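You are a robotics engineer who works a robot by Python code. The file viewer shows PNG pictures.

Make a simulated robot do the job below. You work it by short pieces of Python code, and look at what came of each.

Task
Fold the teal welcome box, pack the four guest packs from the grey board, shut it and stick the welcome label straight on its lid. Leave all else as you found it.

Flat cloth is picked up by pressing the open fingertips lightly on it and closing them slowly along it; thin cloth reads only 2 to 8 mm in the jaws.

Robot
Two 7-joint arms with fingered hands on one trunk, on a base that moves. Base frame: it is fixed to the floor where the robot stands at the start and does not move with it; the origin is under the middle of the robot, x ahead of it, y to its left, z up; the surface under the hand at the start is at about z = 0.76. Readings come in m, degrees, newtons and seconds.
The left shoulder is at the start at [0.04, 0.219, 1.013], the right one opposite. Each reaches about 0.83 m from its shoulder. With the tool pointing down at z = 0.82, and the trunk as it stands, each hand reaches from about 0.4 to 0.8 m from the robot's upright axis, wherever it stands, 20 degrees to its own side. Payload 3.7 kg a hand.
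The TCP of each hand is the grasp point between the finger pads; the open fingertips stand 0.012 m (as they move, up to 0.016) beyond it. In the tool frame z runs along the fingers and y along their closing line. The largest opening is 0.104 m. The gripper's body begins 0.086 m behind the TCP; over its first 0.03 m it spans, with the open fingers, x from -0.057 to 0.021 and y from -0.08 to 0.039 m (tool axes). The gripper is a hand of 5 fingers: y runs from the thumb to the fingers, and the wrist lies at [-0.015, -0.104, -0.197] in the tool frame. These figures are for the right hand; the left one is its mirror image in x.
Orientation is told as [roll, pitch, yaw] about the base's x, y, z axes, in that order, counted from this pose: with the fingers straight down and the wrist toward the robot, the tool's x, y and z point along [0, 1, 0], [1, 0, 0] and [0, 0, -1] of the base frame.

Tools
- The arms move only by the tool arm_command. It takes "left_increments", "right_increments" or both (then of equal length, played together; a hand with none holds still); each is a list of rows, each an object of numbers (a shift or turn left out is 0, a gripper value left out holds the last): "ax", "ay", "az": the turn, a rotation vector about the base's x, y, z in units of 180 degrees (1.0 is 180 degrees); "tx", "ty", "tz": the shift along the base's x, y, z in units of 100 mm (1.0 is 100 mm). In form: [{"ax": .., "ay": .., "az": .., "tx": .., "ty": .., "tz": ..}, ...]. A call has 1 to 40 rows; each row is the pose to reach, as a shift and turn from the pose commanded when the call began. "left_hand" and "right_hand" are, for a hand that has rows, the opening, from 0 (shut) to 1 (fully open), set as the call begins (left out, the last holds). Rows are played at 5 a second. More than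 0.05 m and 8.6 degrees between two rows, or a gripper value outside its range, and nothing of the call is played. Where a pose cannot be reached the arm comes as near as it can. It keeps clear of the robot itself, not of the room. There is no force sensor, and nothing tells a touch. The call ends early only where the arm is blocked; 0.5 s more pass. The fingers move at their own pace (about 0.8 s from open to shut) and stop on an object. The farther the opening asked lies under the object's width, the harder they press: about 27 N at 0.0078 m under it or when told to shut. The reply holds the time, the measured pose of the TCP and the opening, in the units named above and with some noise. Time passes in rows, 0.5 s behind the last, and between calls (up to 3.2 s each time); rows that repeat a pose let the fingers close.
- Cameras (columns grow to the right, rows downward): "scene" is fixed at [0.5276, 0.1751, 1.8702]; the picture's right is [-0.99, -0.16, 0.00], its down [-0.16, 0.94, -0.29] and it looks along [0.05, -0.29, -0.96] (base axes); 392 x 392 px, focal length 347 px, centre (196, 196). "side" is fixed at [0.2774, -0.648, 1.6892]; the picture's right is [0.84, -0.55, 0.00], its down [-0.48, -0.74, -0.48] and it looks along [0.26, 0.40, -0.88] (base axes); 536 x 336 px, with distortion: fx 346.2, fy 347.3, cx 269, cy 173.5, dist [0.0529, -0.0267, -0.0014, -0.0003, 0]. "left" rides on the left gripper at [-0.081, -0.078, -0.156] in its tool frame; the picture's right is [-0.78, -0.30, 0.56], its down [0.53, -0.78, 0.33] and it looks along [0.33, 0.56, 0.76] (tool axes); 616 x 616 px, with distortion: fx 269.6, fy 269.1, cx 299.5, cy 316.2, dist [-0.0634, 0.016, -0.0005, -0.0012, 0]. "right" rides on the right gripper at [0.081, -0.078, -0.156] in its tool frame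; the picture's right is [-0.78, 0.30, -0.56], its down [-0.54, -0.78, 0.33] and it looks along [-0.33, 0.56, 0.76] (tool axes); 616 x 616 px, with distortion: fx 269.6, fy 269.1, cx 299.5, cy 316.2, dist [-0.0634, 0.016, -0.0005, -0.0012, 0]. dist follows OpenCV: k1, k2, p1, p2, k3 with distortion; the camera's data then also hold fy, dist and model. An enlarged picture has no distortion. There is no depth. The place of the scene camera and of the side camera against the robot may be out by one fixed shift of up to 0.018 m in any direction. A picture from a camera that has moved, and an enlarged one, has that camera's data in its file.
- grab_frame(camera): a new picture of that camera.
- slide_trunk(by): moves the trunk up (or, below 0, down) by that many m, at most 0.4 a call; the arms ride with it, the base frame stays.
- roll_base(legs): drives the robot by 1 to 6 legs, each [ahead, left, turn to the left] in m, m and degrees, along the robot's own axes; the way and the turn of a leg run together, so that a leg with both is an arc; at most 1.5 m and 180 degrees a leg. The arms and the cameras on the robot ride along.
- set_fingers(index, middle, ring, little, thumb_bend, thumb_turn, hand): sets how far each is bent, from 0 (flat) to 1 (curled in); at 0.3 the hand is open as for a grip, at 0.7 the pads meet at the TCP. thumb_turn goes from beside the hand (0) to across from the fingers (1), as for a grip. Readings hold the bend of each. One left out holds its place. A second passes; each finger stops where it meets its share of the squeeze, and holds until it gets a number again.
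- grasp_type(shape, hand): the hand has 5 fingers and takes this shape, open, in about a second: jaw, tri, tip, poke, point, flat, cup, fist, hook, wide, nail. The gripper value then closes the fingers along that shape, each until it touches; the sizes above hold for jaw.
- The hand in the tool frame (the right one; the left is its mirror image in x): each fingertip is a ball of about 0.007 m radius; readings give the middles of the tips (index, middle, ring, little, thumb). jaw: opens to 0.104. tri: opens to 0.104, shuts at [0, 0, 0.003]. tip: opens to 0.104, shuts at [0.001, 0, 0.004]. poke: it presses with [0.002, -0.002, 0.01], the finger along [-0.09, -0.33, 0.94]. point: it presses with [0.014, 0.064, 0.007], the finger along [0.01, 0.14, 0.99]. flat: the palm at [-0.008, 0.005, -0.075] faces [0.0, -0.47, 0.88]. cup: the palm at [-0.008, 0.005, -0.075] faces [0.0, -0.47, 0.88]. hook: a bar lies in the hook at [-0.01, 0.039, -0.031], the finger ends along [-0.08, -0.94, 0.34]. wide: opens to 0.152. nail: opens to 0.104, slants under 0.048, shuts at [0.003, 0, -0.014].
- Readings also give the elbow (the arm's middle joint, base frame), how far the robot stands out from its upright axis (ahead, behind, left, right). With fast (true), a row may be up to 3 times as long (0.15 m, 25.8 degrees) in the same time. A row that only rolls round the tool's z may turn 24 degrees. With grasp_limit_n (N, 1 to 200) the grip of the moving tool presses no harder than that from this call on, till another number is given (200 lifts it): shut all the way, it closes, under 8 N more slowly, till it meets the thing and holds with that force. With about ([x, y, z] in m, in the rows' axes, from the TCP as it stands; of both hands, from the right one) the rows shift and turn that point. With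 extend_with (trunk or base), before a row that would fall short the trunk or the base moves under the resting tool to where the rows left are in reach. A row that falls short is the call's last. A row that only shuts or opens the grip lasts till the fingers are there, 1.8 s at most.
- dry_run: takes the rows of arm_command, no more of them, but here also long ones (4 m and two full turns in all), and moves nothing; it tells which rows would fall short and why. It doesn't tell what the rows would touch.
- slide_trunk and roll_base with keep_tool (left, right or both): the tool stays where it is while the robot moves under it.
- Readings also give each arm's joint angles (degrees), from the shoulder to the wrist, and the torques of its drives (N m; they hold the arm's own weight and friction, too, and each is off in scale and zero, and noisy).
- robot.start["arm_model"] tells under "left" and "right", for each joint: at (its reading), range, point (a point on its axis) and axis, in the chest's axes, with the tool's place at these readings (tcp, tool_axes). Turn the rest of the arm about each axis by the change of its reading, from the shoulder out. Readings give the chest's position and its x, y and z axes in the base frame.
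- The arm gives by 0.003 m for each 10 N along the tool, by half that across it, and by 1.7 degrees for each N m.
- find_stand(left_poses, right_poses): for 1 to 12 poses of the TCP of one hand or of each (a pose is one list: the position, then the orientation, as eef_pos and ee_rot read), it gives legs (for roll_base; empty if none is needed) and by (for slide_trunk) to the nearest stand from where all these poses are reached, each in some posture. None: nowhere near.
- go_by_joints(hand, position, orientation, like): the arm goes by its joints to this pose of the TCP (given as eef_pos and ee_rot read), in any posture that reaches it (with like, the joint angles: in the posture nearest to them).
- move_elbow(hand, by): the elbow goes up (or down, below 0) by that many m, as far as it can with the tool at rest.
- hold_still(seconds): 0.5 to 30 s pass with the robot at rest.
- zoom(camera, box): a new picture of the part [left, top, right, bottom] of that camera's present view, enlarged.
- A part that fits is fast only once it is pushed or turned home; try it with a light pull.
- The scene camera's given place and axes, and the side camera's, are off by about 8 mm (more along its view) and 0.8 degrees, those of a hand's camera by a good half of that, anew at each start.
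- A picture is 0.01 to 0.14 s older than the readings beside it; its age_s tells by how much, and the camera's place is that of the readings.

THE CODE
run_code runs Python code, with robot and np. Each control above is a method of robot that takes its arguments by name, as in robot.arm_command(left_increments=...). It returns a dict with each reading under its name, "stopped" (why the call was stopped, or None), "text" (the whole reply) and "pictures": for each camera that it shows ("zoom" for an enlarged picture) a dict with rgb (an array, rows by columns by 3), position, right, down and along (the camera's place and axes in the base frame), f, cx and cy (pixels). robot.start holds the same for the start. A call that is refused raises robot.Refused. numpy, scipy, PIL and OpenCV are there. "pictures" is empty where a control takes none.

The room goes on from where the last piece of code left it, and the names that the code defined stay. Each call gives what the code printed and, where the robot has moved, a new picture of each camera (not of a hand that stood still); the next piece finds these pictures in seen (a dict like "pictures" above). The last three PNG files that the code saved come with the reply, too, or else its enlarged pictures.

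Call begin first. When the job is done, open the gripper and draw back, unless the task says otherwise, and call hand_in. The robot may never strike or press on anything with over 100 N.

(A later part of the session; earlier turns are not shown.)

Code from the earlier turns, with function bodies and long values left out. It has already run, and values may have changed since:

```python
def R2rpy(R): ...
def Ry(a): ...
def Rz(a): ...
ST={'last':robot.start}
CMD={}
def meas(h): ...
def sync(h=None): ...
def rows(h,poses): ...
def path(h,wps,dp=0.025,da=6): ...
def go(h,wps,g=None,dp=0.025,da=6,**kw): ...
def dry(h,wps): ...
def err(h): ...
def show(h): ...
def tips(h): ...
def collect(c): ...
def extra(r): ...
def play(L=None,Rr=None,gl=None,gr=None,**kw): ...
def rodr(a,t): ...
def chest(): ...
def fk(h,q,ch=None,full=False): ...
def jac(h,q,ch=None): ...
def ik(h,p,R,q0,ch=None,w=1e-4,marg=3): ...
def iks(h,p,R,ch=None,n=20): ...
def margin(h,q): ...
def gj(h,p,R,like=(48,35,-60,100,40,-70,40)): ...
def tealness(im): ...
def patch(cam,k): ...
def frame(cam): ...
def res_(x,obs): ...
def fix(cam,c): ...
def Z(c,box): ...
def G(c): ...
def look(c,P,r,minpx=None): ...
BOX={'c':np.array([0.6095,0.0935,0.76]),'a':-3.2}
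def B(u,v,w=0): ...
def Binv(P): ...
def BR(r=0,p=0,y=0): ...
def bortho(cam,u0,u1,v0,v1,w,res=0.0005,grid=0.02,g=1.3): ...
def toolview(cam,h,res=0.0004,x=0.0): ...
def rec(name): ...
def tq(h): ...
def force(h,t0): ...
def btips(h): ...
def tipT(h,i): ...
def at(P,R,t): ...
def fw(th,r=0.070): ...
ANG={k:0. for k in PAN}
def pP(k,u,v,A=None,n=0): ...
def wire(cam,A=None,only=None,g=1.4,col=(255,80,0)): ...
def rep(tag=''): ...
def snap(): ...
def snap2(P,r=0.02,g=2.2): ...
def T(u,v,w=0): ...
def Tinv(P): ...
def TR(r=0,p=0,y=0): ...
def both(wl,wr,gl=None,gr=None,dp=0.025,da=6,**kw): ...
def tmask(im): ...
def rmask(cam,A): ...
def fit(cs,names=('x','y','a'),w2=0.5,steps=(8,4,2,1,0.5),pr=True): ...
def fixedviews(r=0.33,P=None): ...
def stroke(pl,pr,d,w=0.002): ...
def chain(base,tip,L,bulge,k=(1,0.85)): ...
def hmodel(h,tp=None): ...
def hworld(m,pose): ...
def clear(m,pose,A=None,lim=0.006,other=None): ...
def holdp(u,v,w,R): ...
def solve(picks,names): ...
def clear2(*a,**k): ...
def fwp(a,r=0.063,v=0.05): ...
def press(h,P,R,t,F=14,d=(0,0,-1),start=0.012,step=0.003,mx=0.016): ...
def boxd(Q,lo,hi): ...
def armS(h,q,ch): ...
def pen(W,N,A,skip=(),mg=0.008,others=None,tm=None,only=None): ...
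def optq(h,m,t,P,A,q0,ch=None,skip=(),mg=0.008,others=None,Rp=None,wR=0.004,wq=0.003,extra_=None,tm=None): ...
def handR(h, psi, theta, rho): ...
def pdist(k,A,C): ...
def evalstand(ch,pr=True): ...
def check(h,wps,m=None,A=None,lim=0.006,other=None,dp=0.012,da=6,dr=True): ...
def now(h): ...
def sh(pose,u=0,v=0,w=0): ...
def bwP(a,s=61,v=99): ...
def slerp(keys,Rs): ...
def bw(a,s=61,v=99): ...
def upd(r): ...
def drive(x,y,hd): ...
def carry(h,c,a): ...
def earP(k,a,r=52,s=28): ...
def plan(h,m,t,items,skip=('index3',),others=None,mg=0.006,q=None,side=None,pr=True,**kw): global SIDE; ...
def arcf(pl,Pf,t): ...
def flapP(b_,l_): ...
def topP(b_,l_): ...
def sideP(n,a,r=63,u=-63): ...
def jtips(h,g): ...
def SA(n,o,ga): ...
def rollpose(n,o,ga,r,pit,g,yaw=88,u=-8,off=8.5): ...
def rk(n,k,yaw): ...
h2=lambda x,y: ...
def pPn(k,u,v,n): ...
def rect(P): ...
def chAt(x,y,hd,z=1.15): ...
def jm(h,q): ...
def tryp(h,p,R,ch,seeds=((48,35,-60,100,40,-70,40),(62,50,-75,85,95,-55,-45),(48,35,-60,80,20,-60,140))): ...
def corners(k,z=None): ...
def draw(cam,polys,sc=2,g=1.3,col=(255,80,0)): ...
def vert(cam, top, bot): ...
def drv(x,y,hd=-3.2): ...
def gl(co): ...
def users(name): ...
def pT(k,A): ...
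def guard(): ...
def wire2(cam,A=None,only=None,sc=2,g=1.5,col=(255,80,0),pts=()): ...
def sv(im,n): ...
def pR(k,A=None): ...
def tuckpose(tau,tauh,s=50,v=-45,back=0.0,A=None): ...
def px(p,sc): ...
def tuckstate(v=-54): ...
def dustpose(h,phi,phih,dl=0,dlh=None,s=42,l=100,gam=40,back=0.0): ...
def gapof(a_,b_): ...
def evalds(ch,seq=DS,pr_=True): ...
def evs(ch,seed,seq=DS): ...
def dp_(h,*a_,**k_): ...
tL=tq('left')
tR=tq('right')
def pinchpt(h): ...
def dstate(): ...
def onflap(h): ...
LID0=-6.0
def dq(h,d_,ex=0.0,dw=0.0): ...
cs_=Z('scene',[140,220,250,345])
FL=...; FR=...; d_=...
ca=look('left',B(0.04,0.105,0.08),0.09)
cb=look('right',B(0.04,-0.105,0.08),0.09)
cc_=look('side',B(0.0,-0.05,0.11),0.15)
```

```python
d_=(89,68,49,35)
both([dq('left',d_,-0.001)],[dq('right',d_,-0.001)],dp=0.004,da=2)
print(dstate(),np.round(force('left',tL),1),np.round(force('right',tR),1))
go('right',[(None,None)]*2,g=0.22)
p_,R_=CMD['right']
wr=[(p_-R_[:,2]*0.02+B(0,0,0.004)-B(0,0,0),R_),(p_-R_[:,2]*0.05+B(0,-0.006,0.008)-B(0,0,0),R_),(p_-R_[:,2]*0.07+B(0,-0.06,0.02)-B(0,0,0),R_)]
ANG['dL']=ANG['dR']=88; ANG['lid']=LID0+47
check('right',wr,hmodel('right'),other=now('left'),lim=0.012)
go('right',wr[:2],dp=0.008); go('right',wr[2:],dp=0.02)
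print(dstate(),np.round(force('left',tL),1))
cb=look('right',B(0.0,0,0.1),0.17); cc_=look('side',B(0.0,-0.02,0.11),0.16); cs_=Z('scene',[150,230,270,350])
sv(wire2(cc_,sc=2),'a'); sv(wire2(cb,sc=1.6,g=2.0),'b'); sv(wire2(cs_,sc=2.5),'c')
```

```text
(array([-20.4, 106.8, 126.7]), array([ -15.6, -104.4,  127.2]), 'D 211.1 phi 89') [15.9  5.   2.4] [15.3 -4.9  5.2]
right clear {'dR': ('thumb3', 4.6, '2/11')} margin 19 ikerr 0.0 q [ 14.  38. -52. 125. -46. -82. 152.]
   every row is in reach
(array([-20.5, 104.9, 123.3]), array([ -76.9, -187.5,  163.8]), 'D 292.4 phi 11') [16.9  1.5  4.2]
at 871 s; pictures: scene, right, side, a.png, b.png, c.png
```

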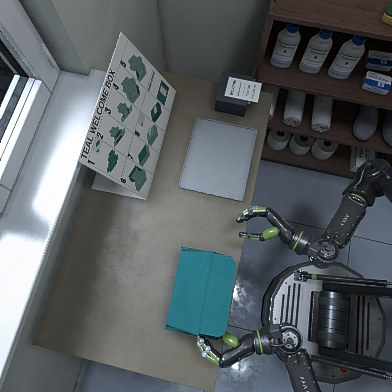

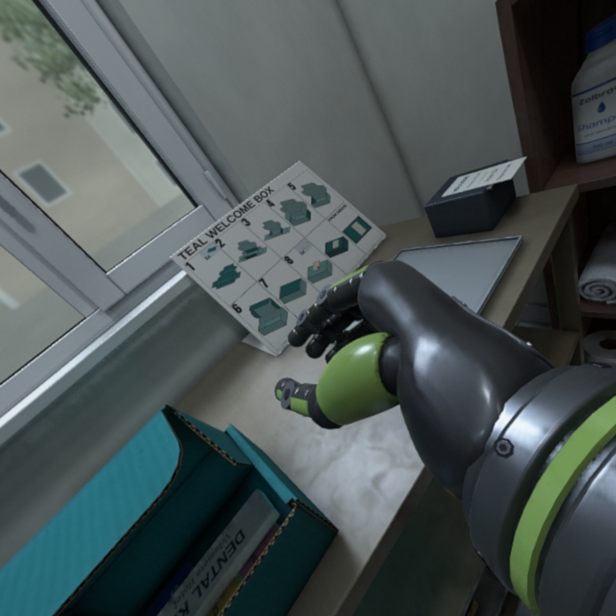

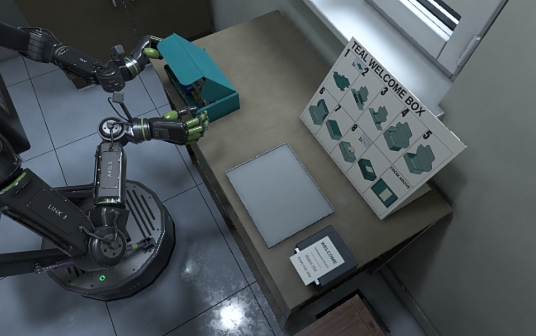

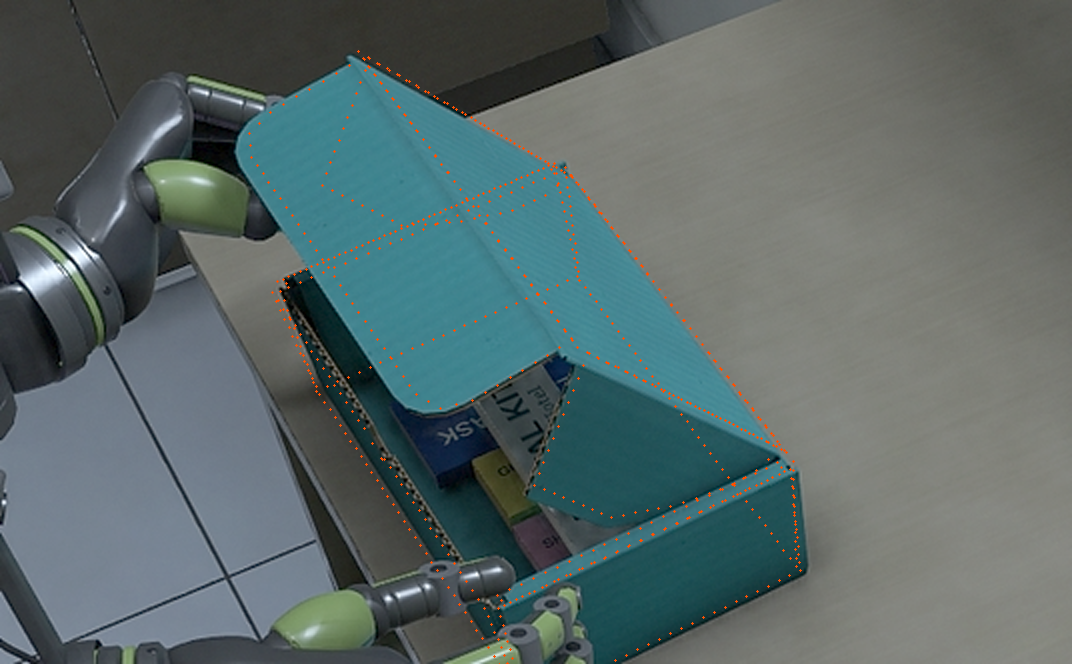

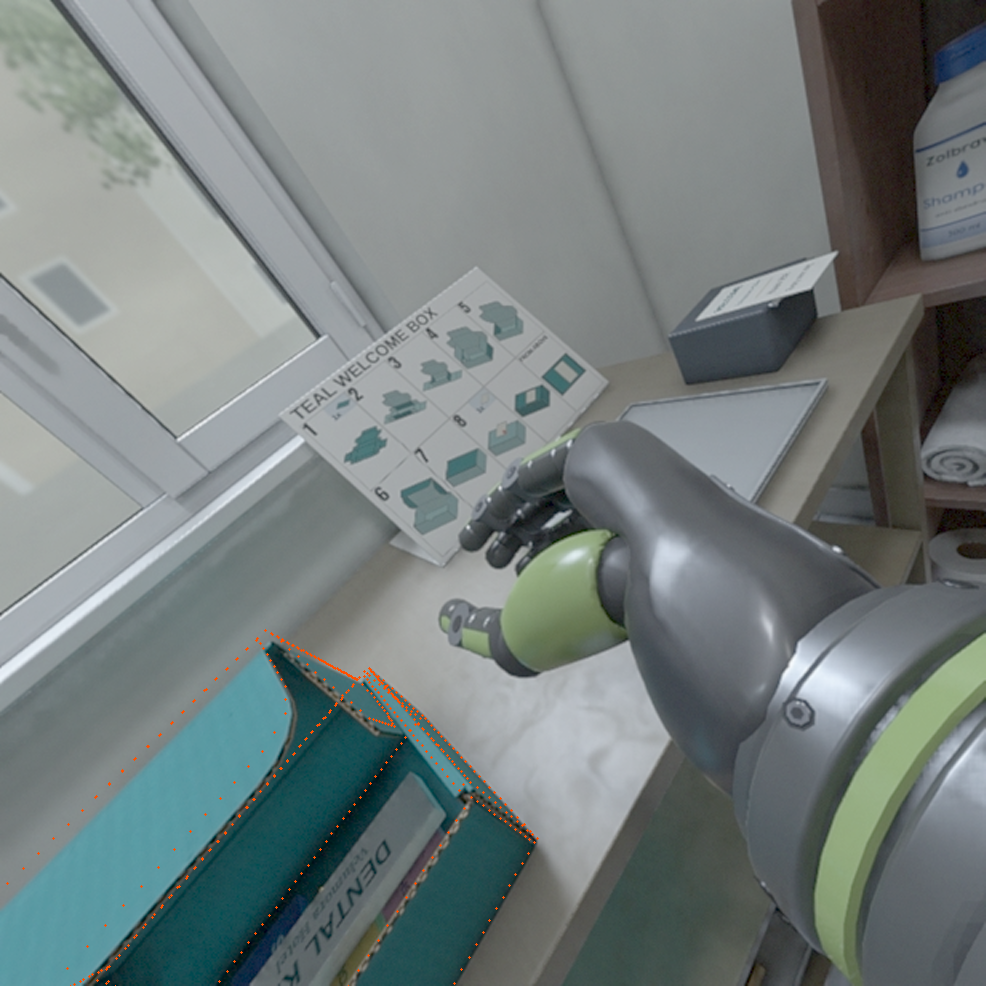

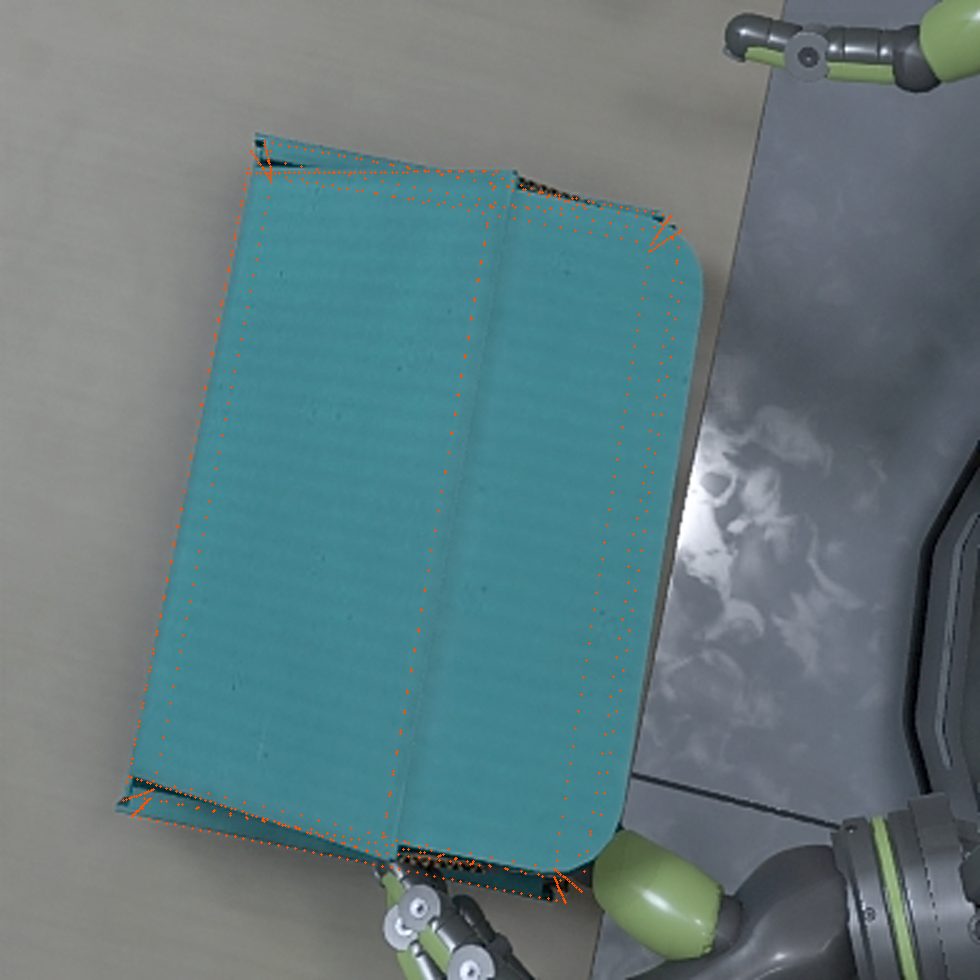

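```python
ps=[(cs_,'lid',(292,-105),px((517,173),2.5)),(cs_,'lid',(292,105),px((398,858),2.5)),(cs_,'back',(147.5,-113),px((256,140),2.5)),(cs_,'back',(147.5,113),px((120,803),2.5)),(cs_,'tuck',(358,-82),px((703,283),2.5)),(cs_,'tuck',(358,82),px((622,815),2.5)),(cs_,'oL',(-73,190),px((553,902),2.5)),
(cc_,'lid',(292,-105),px((566,357),2)),(cc_,'lid',(292,105),px((351,59),2)),(cc_,'dR',(263,-169),px((528,492),2)),(cc_,'oR',(75,-116),px((806,572),2)),(cc_,'oR',(73,-190),px((796,472),2)),(cc_,'front',(-147.5,113),px((282,291),2)),(cc_,'tuck',(358,82),px((237,158),2)),
(cb,'lid',(292,-105),px((270,643),1.6)),(cb,'dR',(263,-169),px((398,733),1.6)),(cb,'front',(-147.5,-113),px((468,803),1.6)),(cb,'oR',(-75,-116),px((536,841),1.6))]
solve(ps,['x','y','a','back','lid','front','tuck'])
def cg(lam,tau,a=40,s=38,v=-45,clear=0.0,sq=0.0):
    A_={'lid':lam-ANG['back'],'tuck':tau}
    PA=pP('lid',292-a,v,A_,n=-8-clear); PB=pP('tuck',292+s,v,A_,n=-8-clear)
    y_=PA-PB; D=np.linalg.norm(y_); y_/=D; x_=Rz(BOX['a'])[:,1]; z_=np.cross(x_,y_)
    R=np.column_stack([x_,y_,z_]); return ((PA+PB)/2-z_*0.0037,R),float(np.clip((D-0.014-sq)/0.104,0,1))
lam0=ANG['back']+ANG['lid']; tau0=ANG['tuck']; print(lam0,tau0)
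q=np.array([60,25,-60,85,40,-70,50.])
for la,ta in ((lam0,tau0),(140,62),(143,80),(146,103),(153,103),(160,103)):
    (p_,R_),g_=cg(la,ta); q,e_=ik('right',p_,R_,q)
    W_,N_=hworld(hmodel('right',jtips('right',g_)),(p_,R_)); A_={**ANG,'lid':la-ANG['back'],'tuck':ta}
    tip=Binv(pP('tuck',358,0,A_))*1000
    print(round(la),round(ta),'g %.2f'%g_,np.round(R2rpy(R_)),np.round(q),'%.3f'%e_,'m%.0f'%jm('right',q),'gapL %.0f'%(gapof(W_,now('left'))*1000),'front %.0f'%((pdist('front',A_,W_[:,:3])-W_[:,3]).min()*1000),'tip',np.round(tip[[0,2]],1))
print('front top',Binv(pP('front',-147.5,50))*1000)
```

```text
box in T [-84.3  40.    0. ] rot 2.33 {'back': 88.3, 'lid': 41.8, 'front': 86.6, 'tuck': 54.5} res mm [ 1.3  1.2  3.7  2.   1.5  1.8  0.7  1.6  1.5  1.9  2.3  3.8  2.2  0.4  2.4 10.8  3.5  1.6]
130.16433465320506 54.45878957526498
130 54 g 0.60 [-0. 23. -1.] [ 78.  15. -70.  72.  63. -94.  53.] 0.000 m21 gapL 126 front 111 tip [-82.4 179.1]
140 62 g 0.59 [ 0. 10. -1.] [ 73.  22. -73.  92.  50. -89.  65.] 0.000 m26 gapL 85 front 79 tip [-95.3 142.1]
143 80 g 0.54 [-0. -2. -1.] [ 71.  25. -78. 102.  37. -86.  74.] 0.000 m29 gapL 41 front 60 tip [-87.1 115.9]
146 103 g 0.45 [  0. -16.  -1.] [ 68.  27. -85. 109.  18. -84.  84.] 0.000 m31 gapL -11 front 43 tip [-66.8  93.2]
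153 103 g 0.45 [  0. -23.  -1.] [ 65.  28. -89. 111.   5. -84.  89.] 0.000 m31 gapL -43 front 25 tip [-68.1  75.5]
160 103 g 0.45 [  0. -30.  -1.] [ 61.  28. -93. 112.  -7. -85.  94.] 0.000 m30 gapL -14 front 7 tip [-67.2  57.9]
front top [-78.8716  50.      73.869 ]
at 871 s; pictures: none, as the robot has not moved
```

```python
(p_,R_),g_=cg(130,57,clear=0.004)
wr=[(B(-0.09,-0.22,0.24),BR(20,-20,-30)),(B(-0.04,-0.16,0.26),BR(0,5,0)),(p_-R_[:,2]*0.05,R_),(p_-R_[:,2]*0.015,R_)]
check('right',wr,hmodel('right',jtips('right',g_)),other=now('left'),lim=0.03)
```

```text
right clear {'lid': ('index3', 12.7, '31/31'), 'tuck': ('thumb3', 12.1, '31/31')} margin 5 ikerr 0.0 q [  73.   12.  -58.   72.   52. -101.   48.]
   every row is in reach
at 871 s; pictures: scene, side
```

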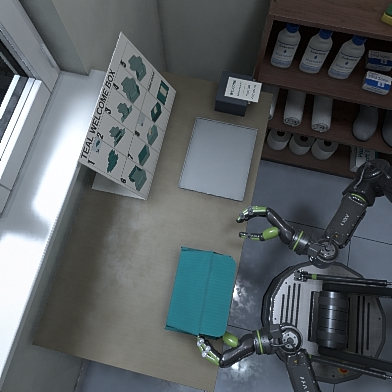

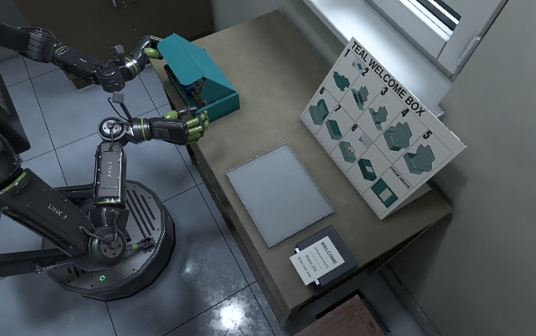

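```python
print(R2rpy(CMD['right'][1]))
go('right',wr[:2],g=g_)
print(ST['last']['right_joint angles'],ST['last']['right_elbow'])
upd(robot.move_elbow(hand='right',by=0.09)); upd(robot.hold_still(seconds=0.5)); sync('right')
print(ST['last']['right_joint angles'],ST['last']['right_elbow'],dstate())
go('right',wr[2:],dp=0.02)
print(ST['last']['right_joint angles'],err('right'),dstate())
cb=look('right',CMD['right'][0],0.10); cc_=look('side',B(0.0,-0.02,0.13),0.16); ca=G('left')
sv(wire2(cc_,sc=2),'a'); sv(wire2(cb,sc=1.5,g=1.4),'b')
```

```text
[ 73.941   -9.3109 -70.3154]
[69.7, 34.2, -49.9, 104.6, 50.1, -103.0, 51.2] [0.2554, -0.2449, 1.078]
[91.0, 42.5, -79.9, 104.8, 64.8, -85.3, 62.4] [0.2458, -0.279, 1.1717] (array([-21.4, 106.6, 124.4]), array([ -40.3, -157.4,  254.8]), 'D 264.0 phi 50')
[88.2, 16.4, -83.6, 71.9, 74.0, -86.8, 56.0] (array([1.2906, 0.5968, 1.3171]), array([-0.3737, -0.2122,  0.22  ])) (array([-21.1, 106.4, 123.6]), array([-12. , -44.2, 189.1]), 'D 150.6 phi 135')
at 879 s; pictures: scene, right, side, a.png, b.png
```

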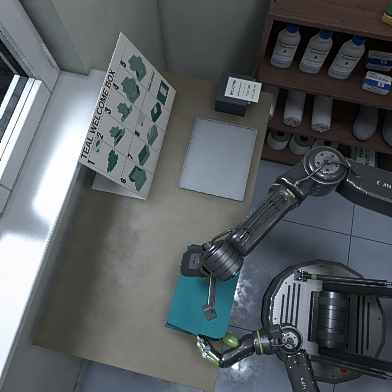

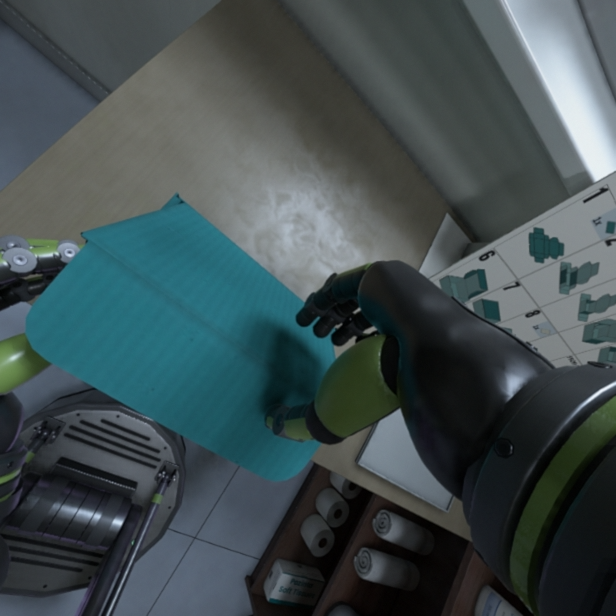

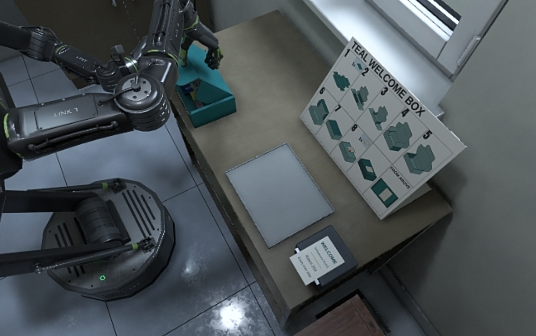

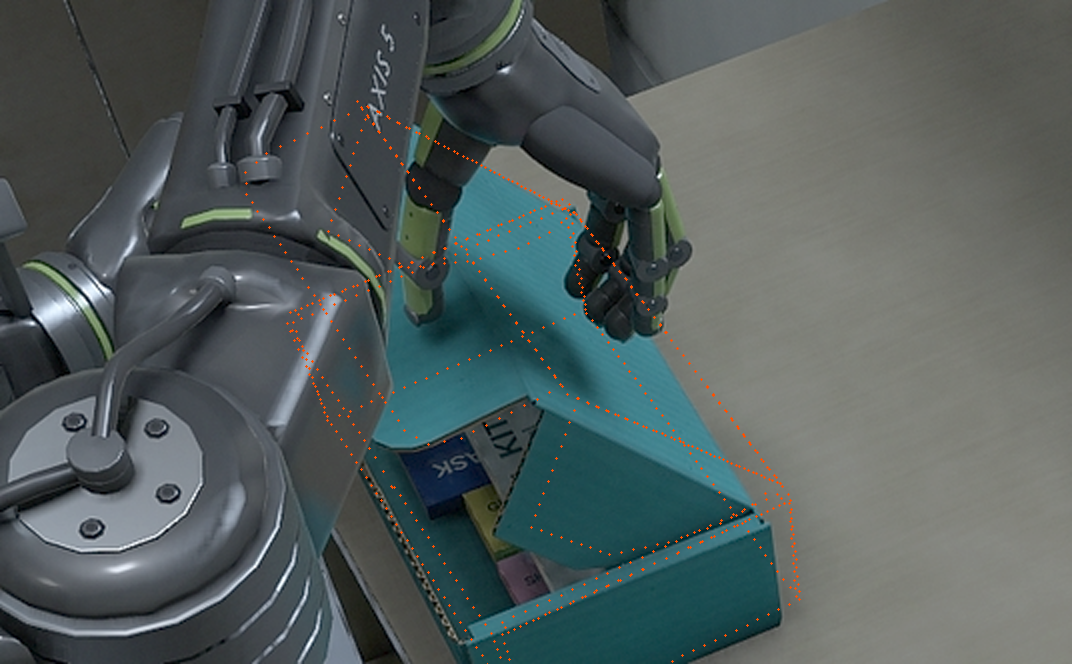

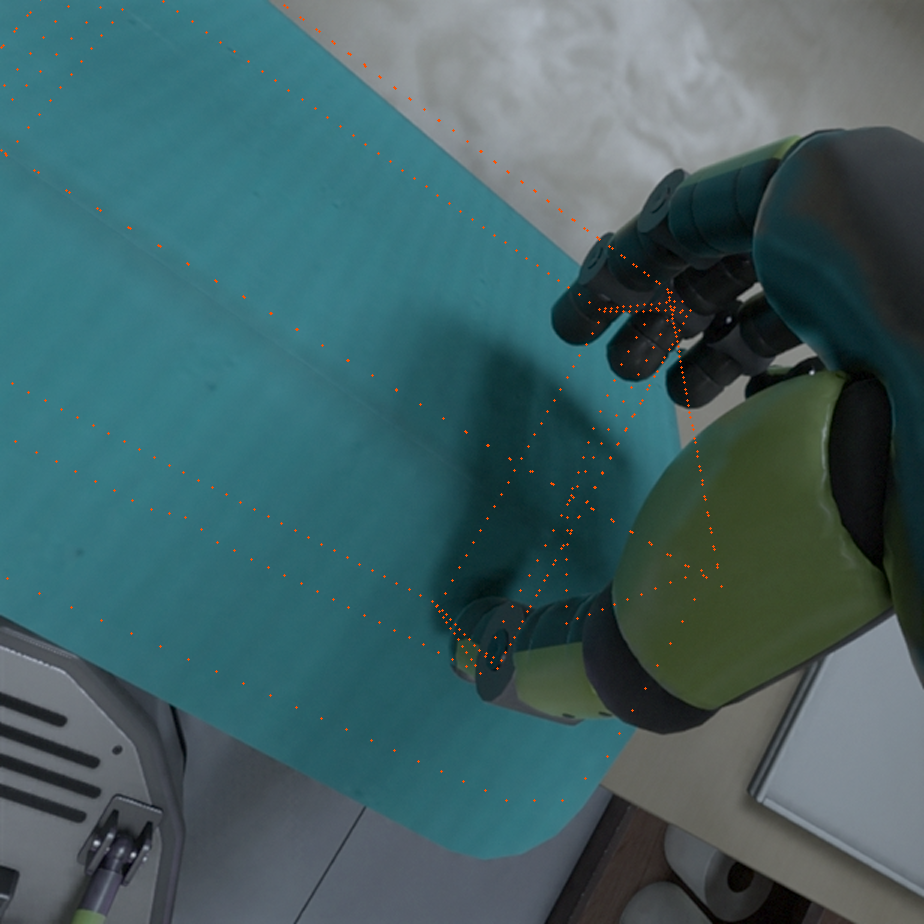

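```python
g1=G('right'); cs_=Z('scene',[150,230,270,350]); ca=G('left')
ps=[(cc_,'lid',(292,-105),px((537,400),2)),(cc_,'dR',(263,-169),px((497,535),2)),(cc_,'oR',(75,-116),px((780,622),2)),(cc_,'oR',(73,-190),px((771,524),2)),(cc_,'oR',(-73,-190),px((470,641),2)),(cc_,'back',(147.5,113),px((571,209),2)),
(g1,'lid',(292,105),px((83,234),1)),(g1,'back',(147.5,113),px((178,195),1)),(cb,'tuck',(358,-82),px((460,852),1.5))]
solve(ps,['x','y','a','lid','tuck'])
sv(wire2(g1,sc=2),'a'); sv(wire2(cs_,sc=2.5),'b'); sv(wire2(ca,sc=1.8,g=2),'c')
W_,N_=hworld(hmodel('right'),meas('right'))
for k_ in('lid','tuck'):
    ds=pdist(k_,ANG,W_[:,:3])-W_[:,3]; print(k_,N_[np.argmin(ds)],ds.min()*1000)
```

```text
box in T [-91.2  39.4   0. ] rot -1.8 {'lid': 41.3, 'tuck': 52.8} res mm [1.3 0.9 1.6 4.  0.9 2.7 0.7 1.2 0.9]
lid index3 20.761863111217334
tuck thumb3 10.11616659372235
at 879 s; pictures: a.png, b.png, c.png
```

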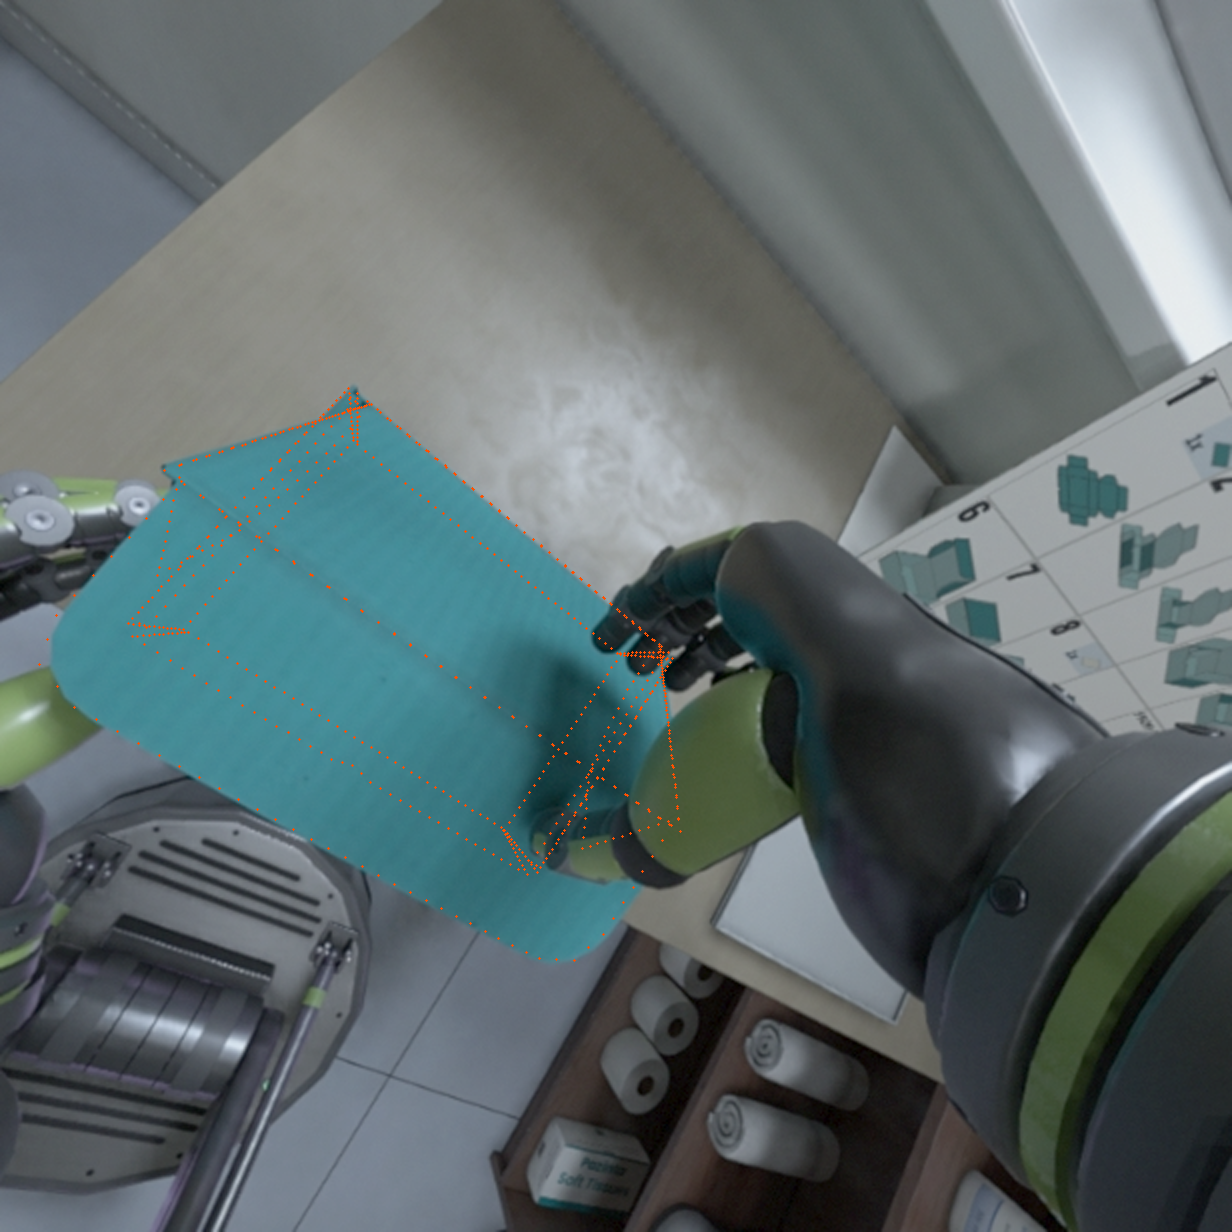

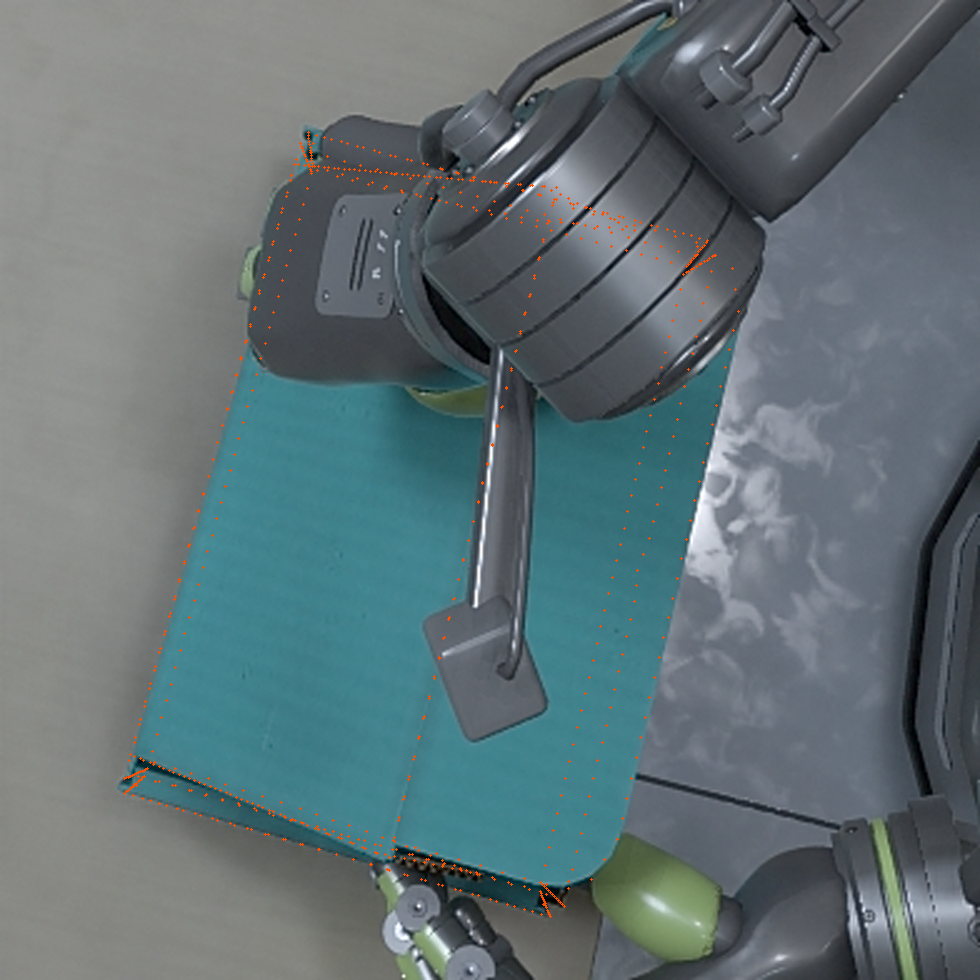

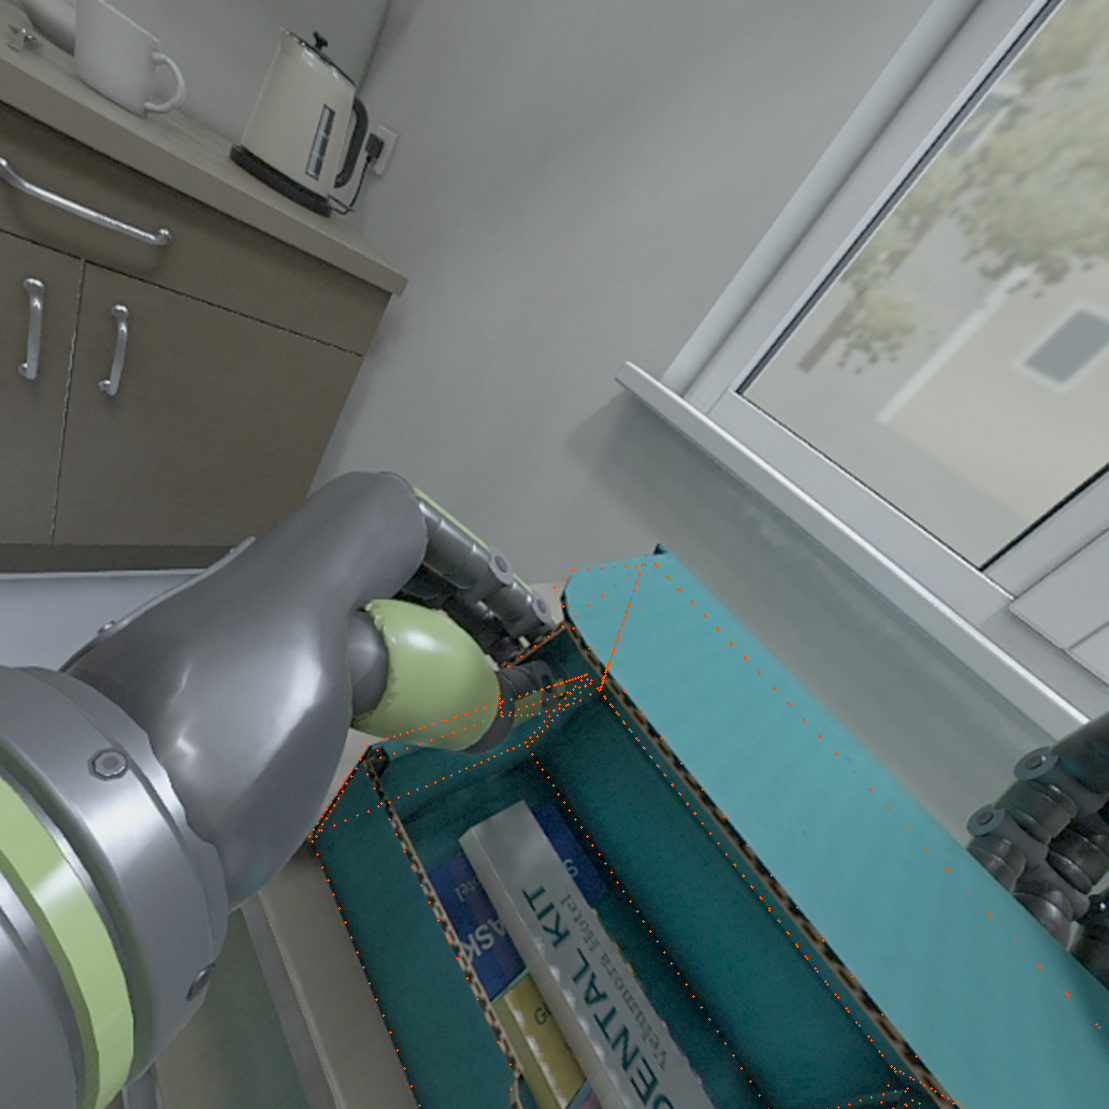

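```python
(p_,R_),g_=cg(130.5,55,clear=0.001)
go('right',[(p_-R_[:,2]*0.012,R_),(p_,R_)],g=g_,dp=0.005,grasp_limit_n=30)
tR=tq('right'); print(err('right'),ST['last']['right_opening'])
go('left',[(None,None)]*2,g=0.22)
pl0,Rl0=CMD['left']; dB=lambda u,v,w: B(u,v,w)-B(0,0,0)
wl=[(pl0-Rl0[:,2]*0.02+dB(0,0,0.004),Rl0),(pl0-Rl0[:,2]*0.05+dB(0,0.006,0.008),Rl0),(pl0-Rl0[:,2]*0.07+dB(0,0.06,0.02),Rl0)]
check('left',wl,hmodel('left'),other=now('right'),lim=0.012)
go('left',wl[:2],dp=0.008); go('left',wl[2:],dp=0.02)
print(force('right',tR),err('right'))
wl=[(B(-0.10,0.24,0.17),BR(-30,-25,0)),(B(-0.02,0.26,0.12),BR(-45,0,-35))]
check('left',wl,hmodel('left'),other=now('right'),lim=0.04)
cs_=Z('scene',[150,230,270,350]); g1=G('right')
sv(wire2(g1,sc=1.6),'a'); sv(wire2(cs_,sc=2.5),'b')
```

```text
(array([ 0.7068, -0.2961,  1.387 ]), array([-0.2923, -0.1666,  0.3186])) 0.062
left clear {'dL': ('thumb3', 7.2, '2/11')} margin 15 ikerr 0.0 q [ 23.  41. -62. 124. -43. -87. 157.]
   every row is in reach
[-0.4618 -1.0863 -1.3012] (array([ 1.3068, -0.2961,  1.987 ]), array([-0.3845, -0.158 ,  0.157 ]))
left clear {} margin 7 ikerr 0.0 q [  84.   30. -138.   26.   12.   81.  126.]
   every row is in reach
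at 885 s; pictures: scene, right, left, side, a.png, b.png
```

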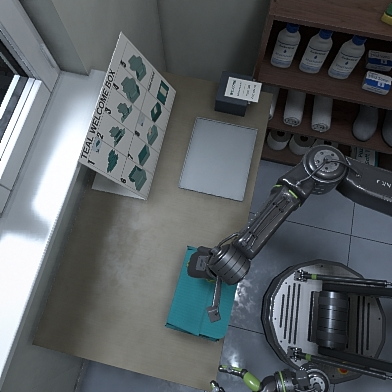

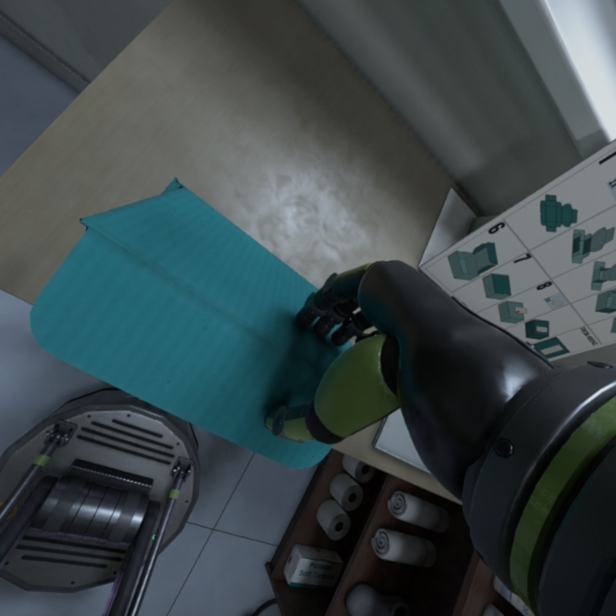

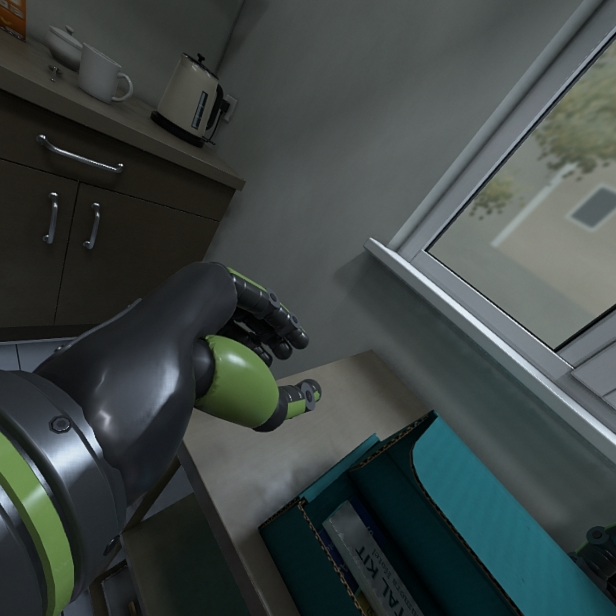

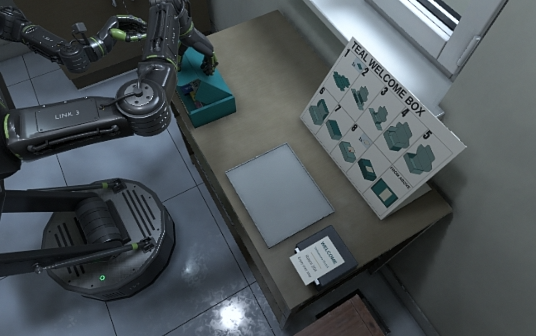

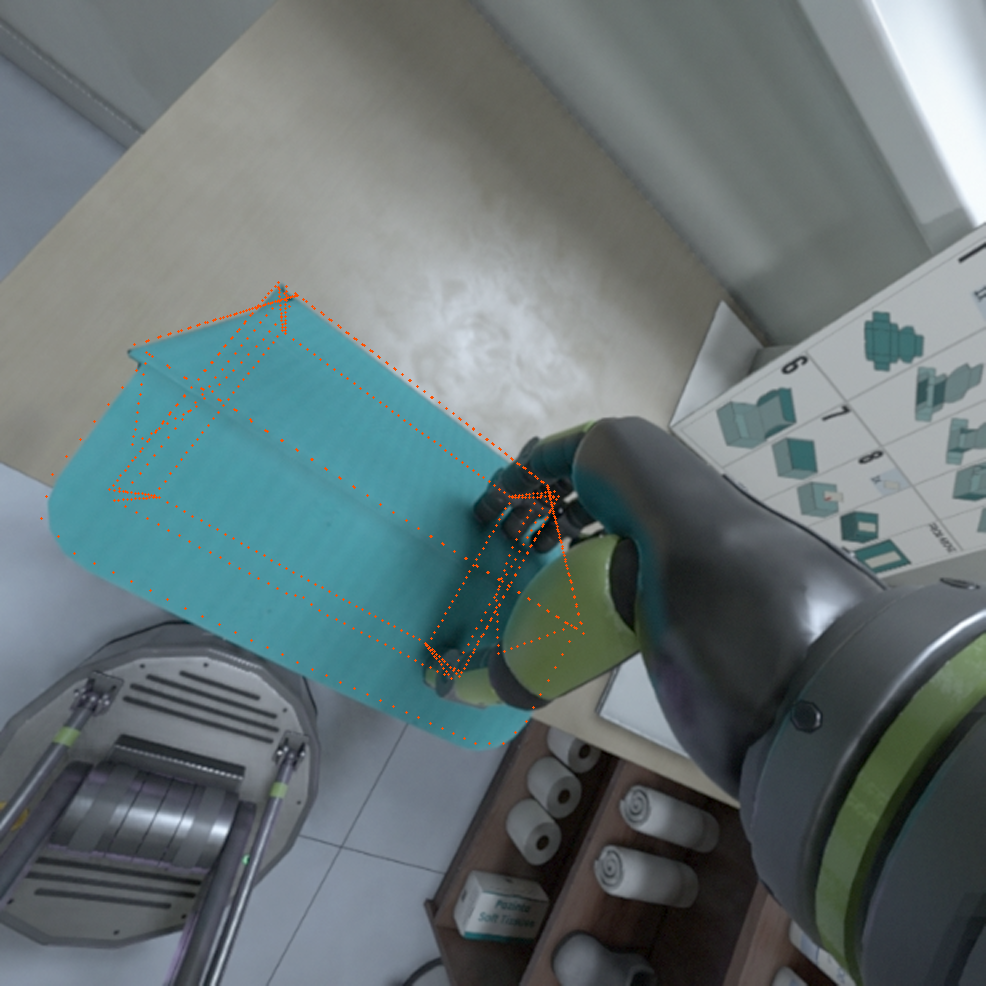

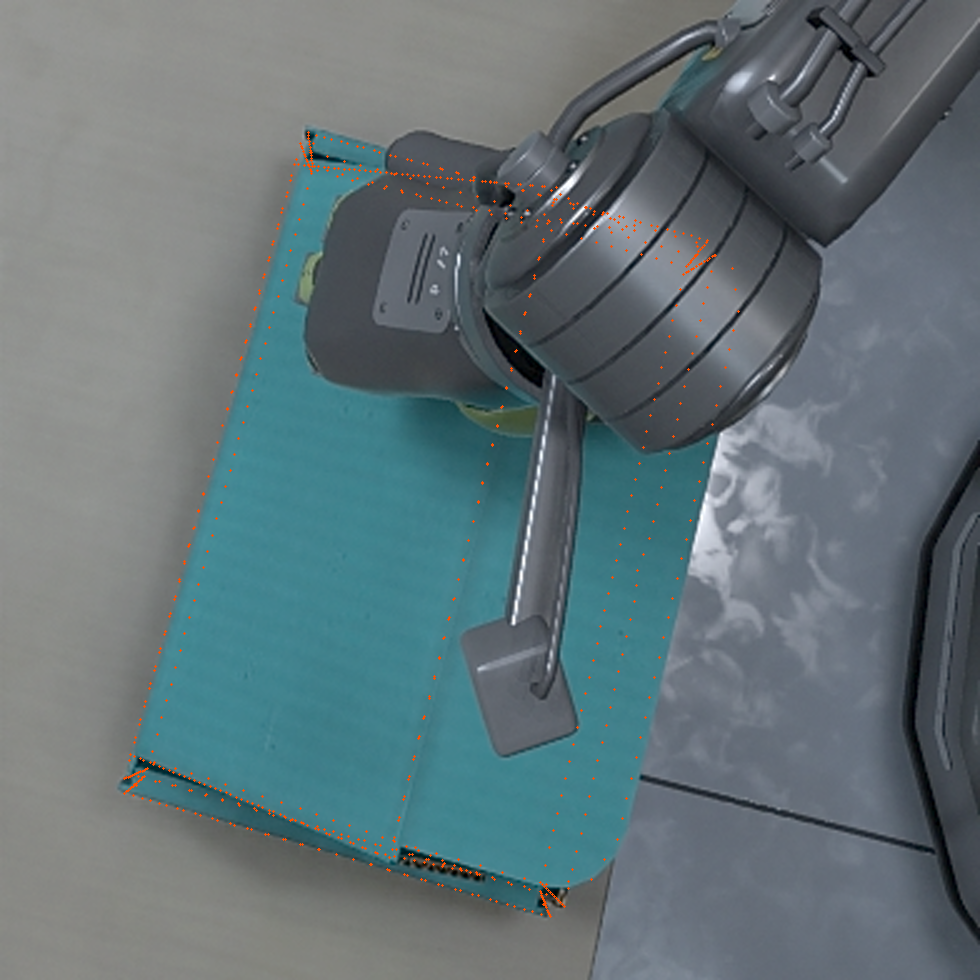

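```python
wl=[(B(-0.06,0.23,0.15),BR(-70,-10,35)),(B(-0.02,0.23,0.09),BR(-70,0,0))]
check('left',wl,hmodel('left'),other=now('right'),lim=0.04)
go('left',wl)
print(ST['last']['left_joint angles'],err('left'))
ca=look('left',B(-0.03,0.03,0.11),0.15); sv(wire2(ca,sc=2,g=1.6),'a')
```

```text
left clear {} margin 3 ikerr 0.0 q [ 38.  45. -45.  61. -40.  49. 163.]
   every row is in reach
[43.7, 49.1, -59.1, 61.5, -26.1, 46.2, 156.0] (array([-1.3606,  1.8715, -0.5   ]), array([-0.1992,  0.0176, -0.0967]))
at 888 s; pictures: scene, left, side, a.png
```

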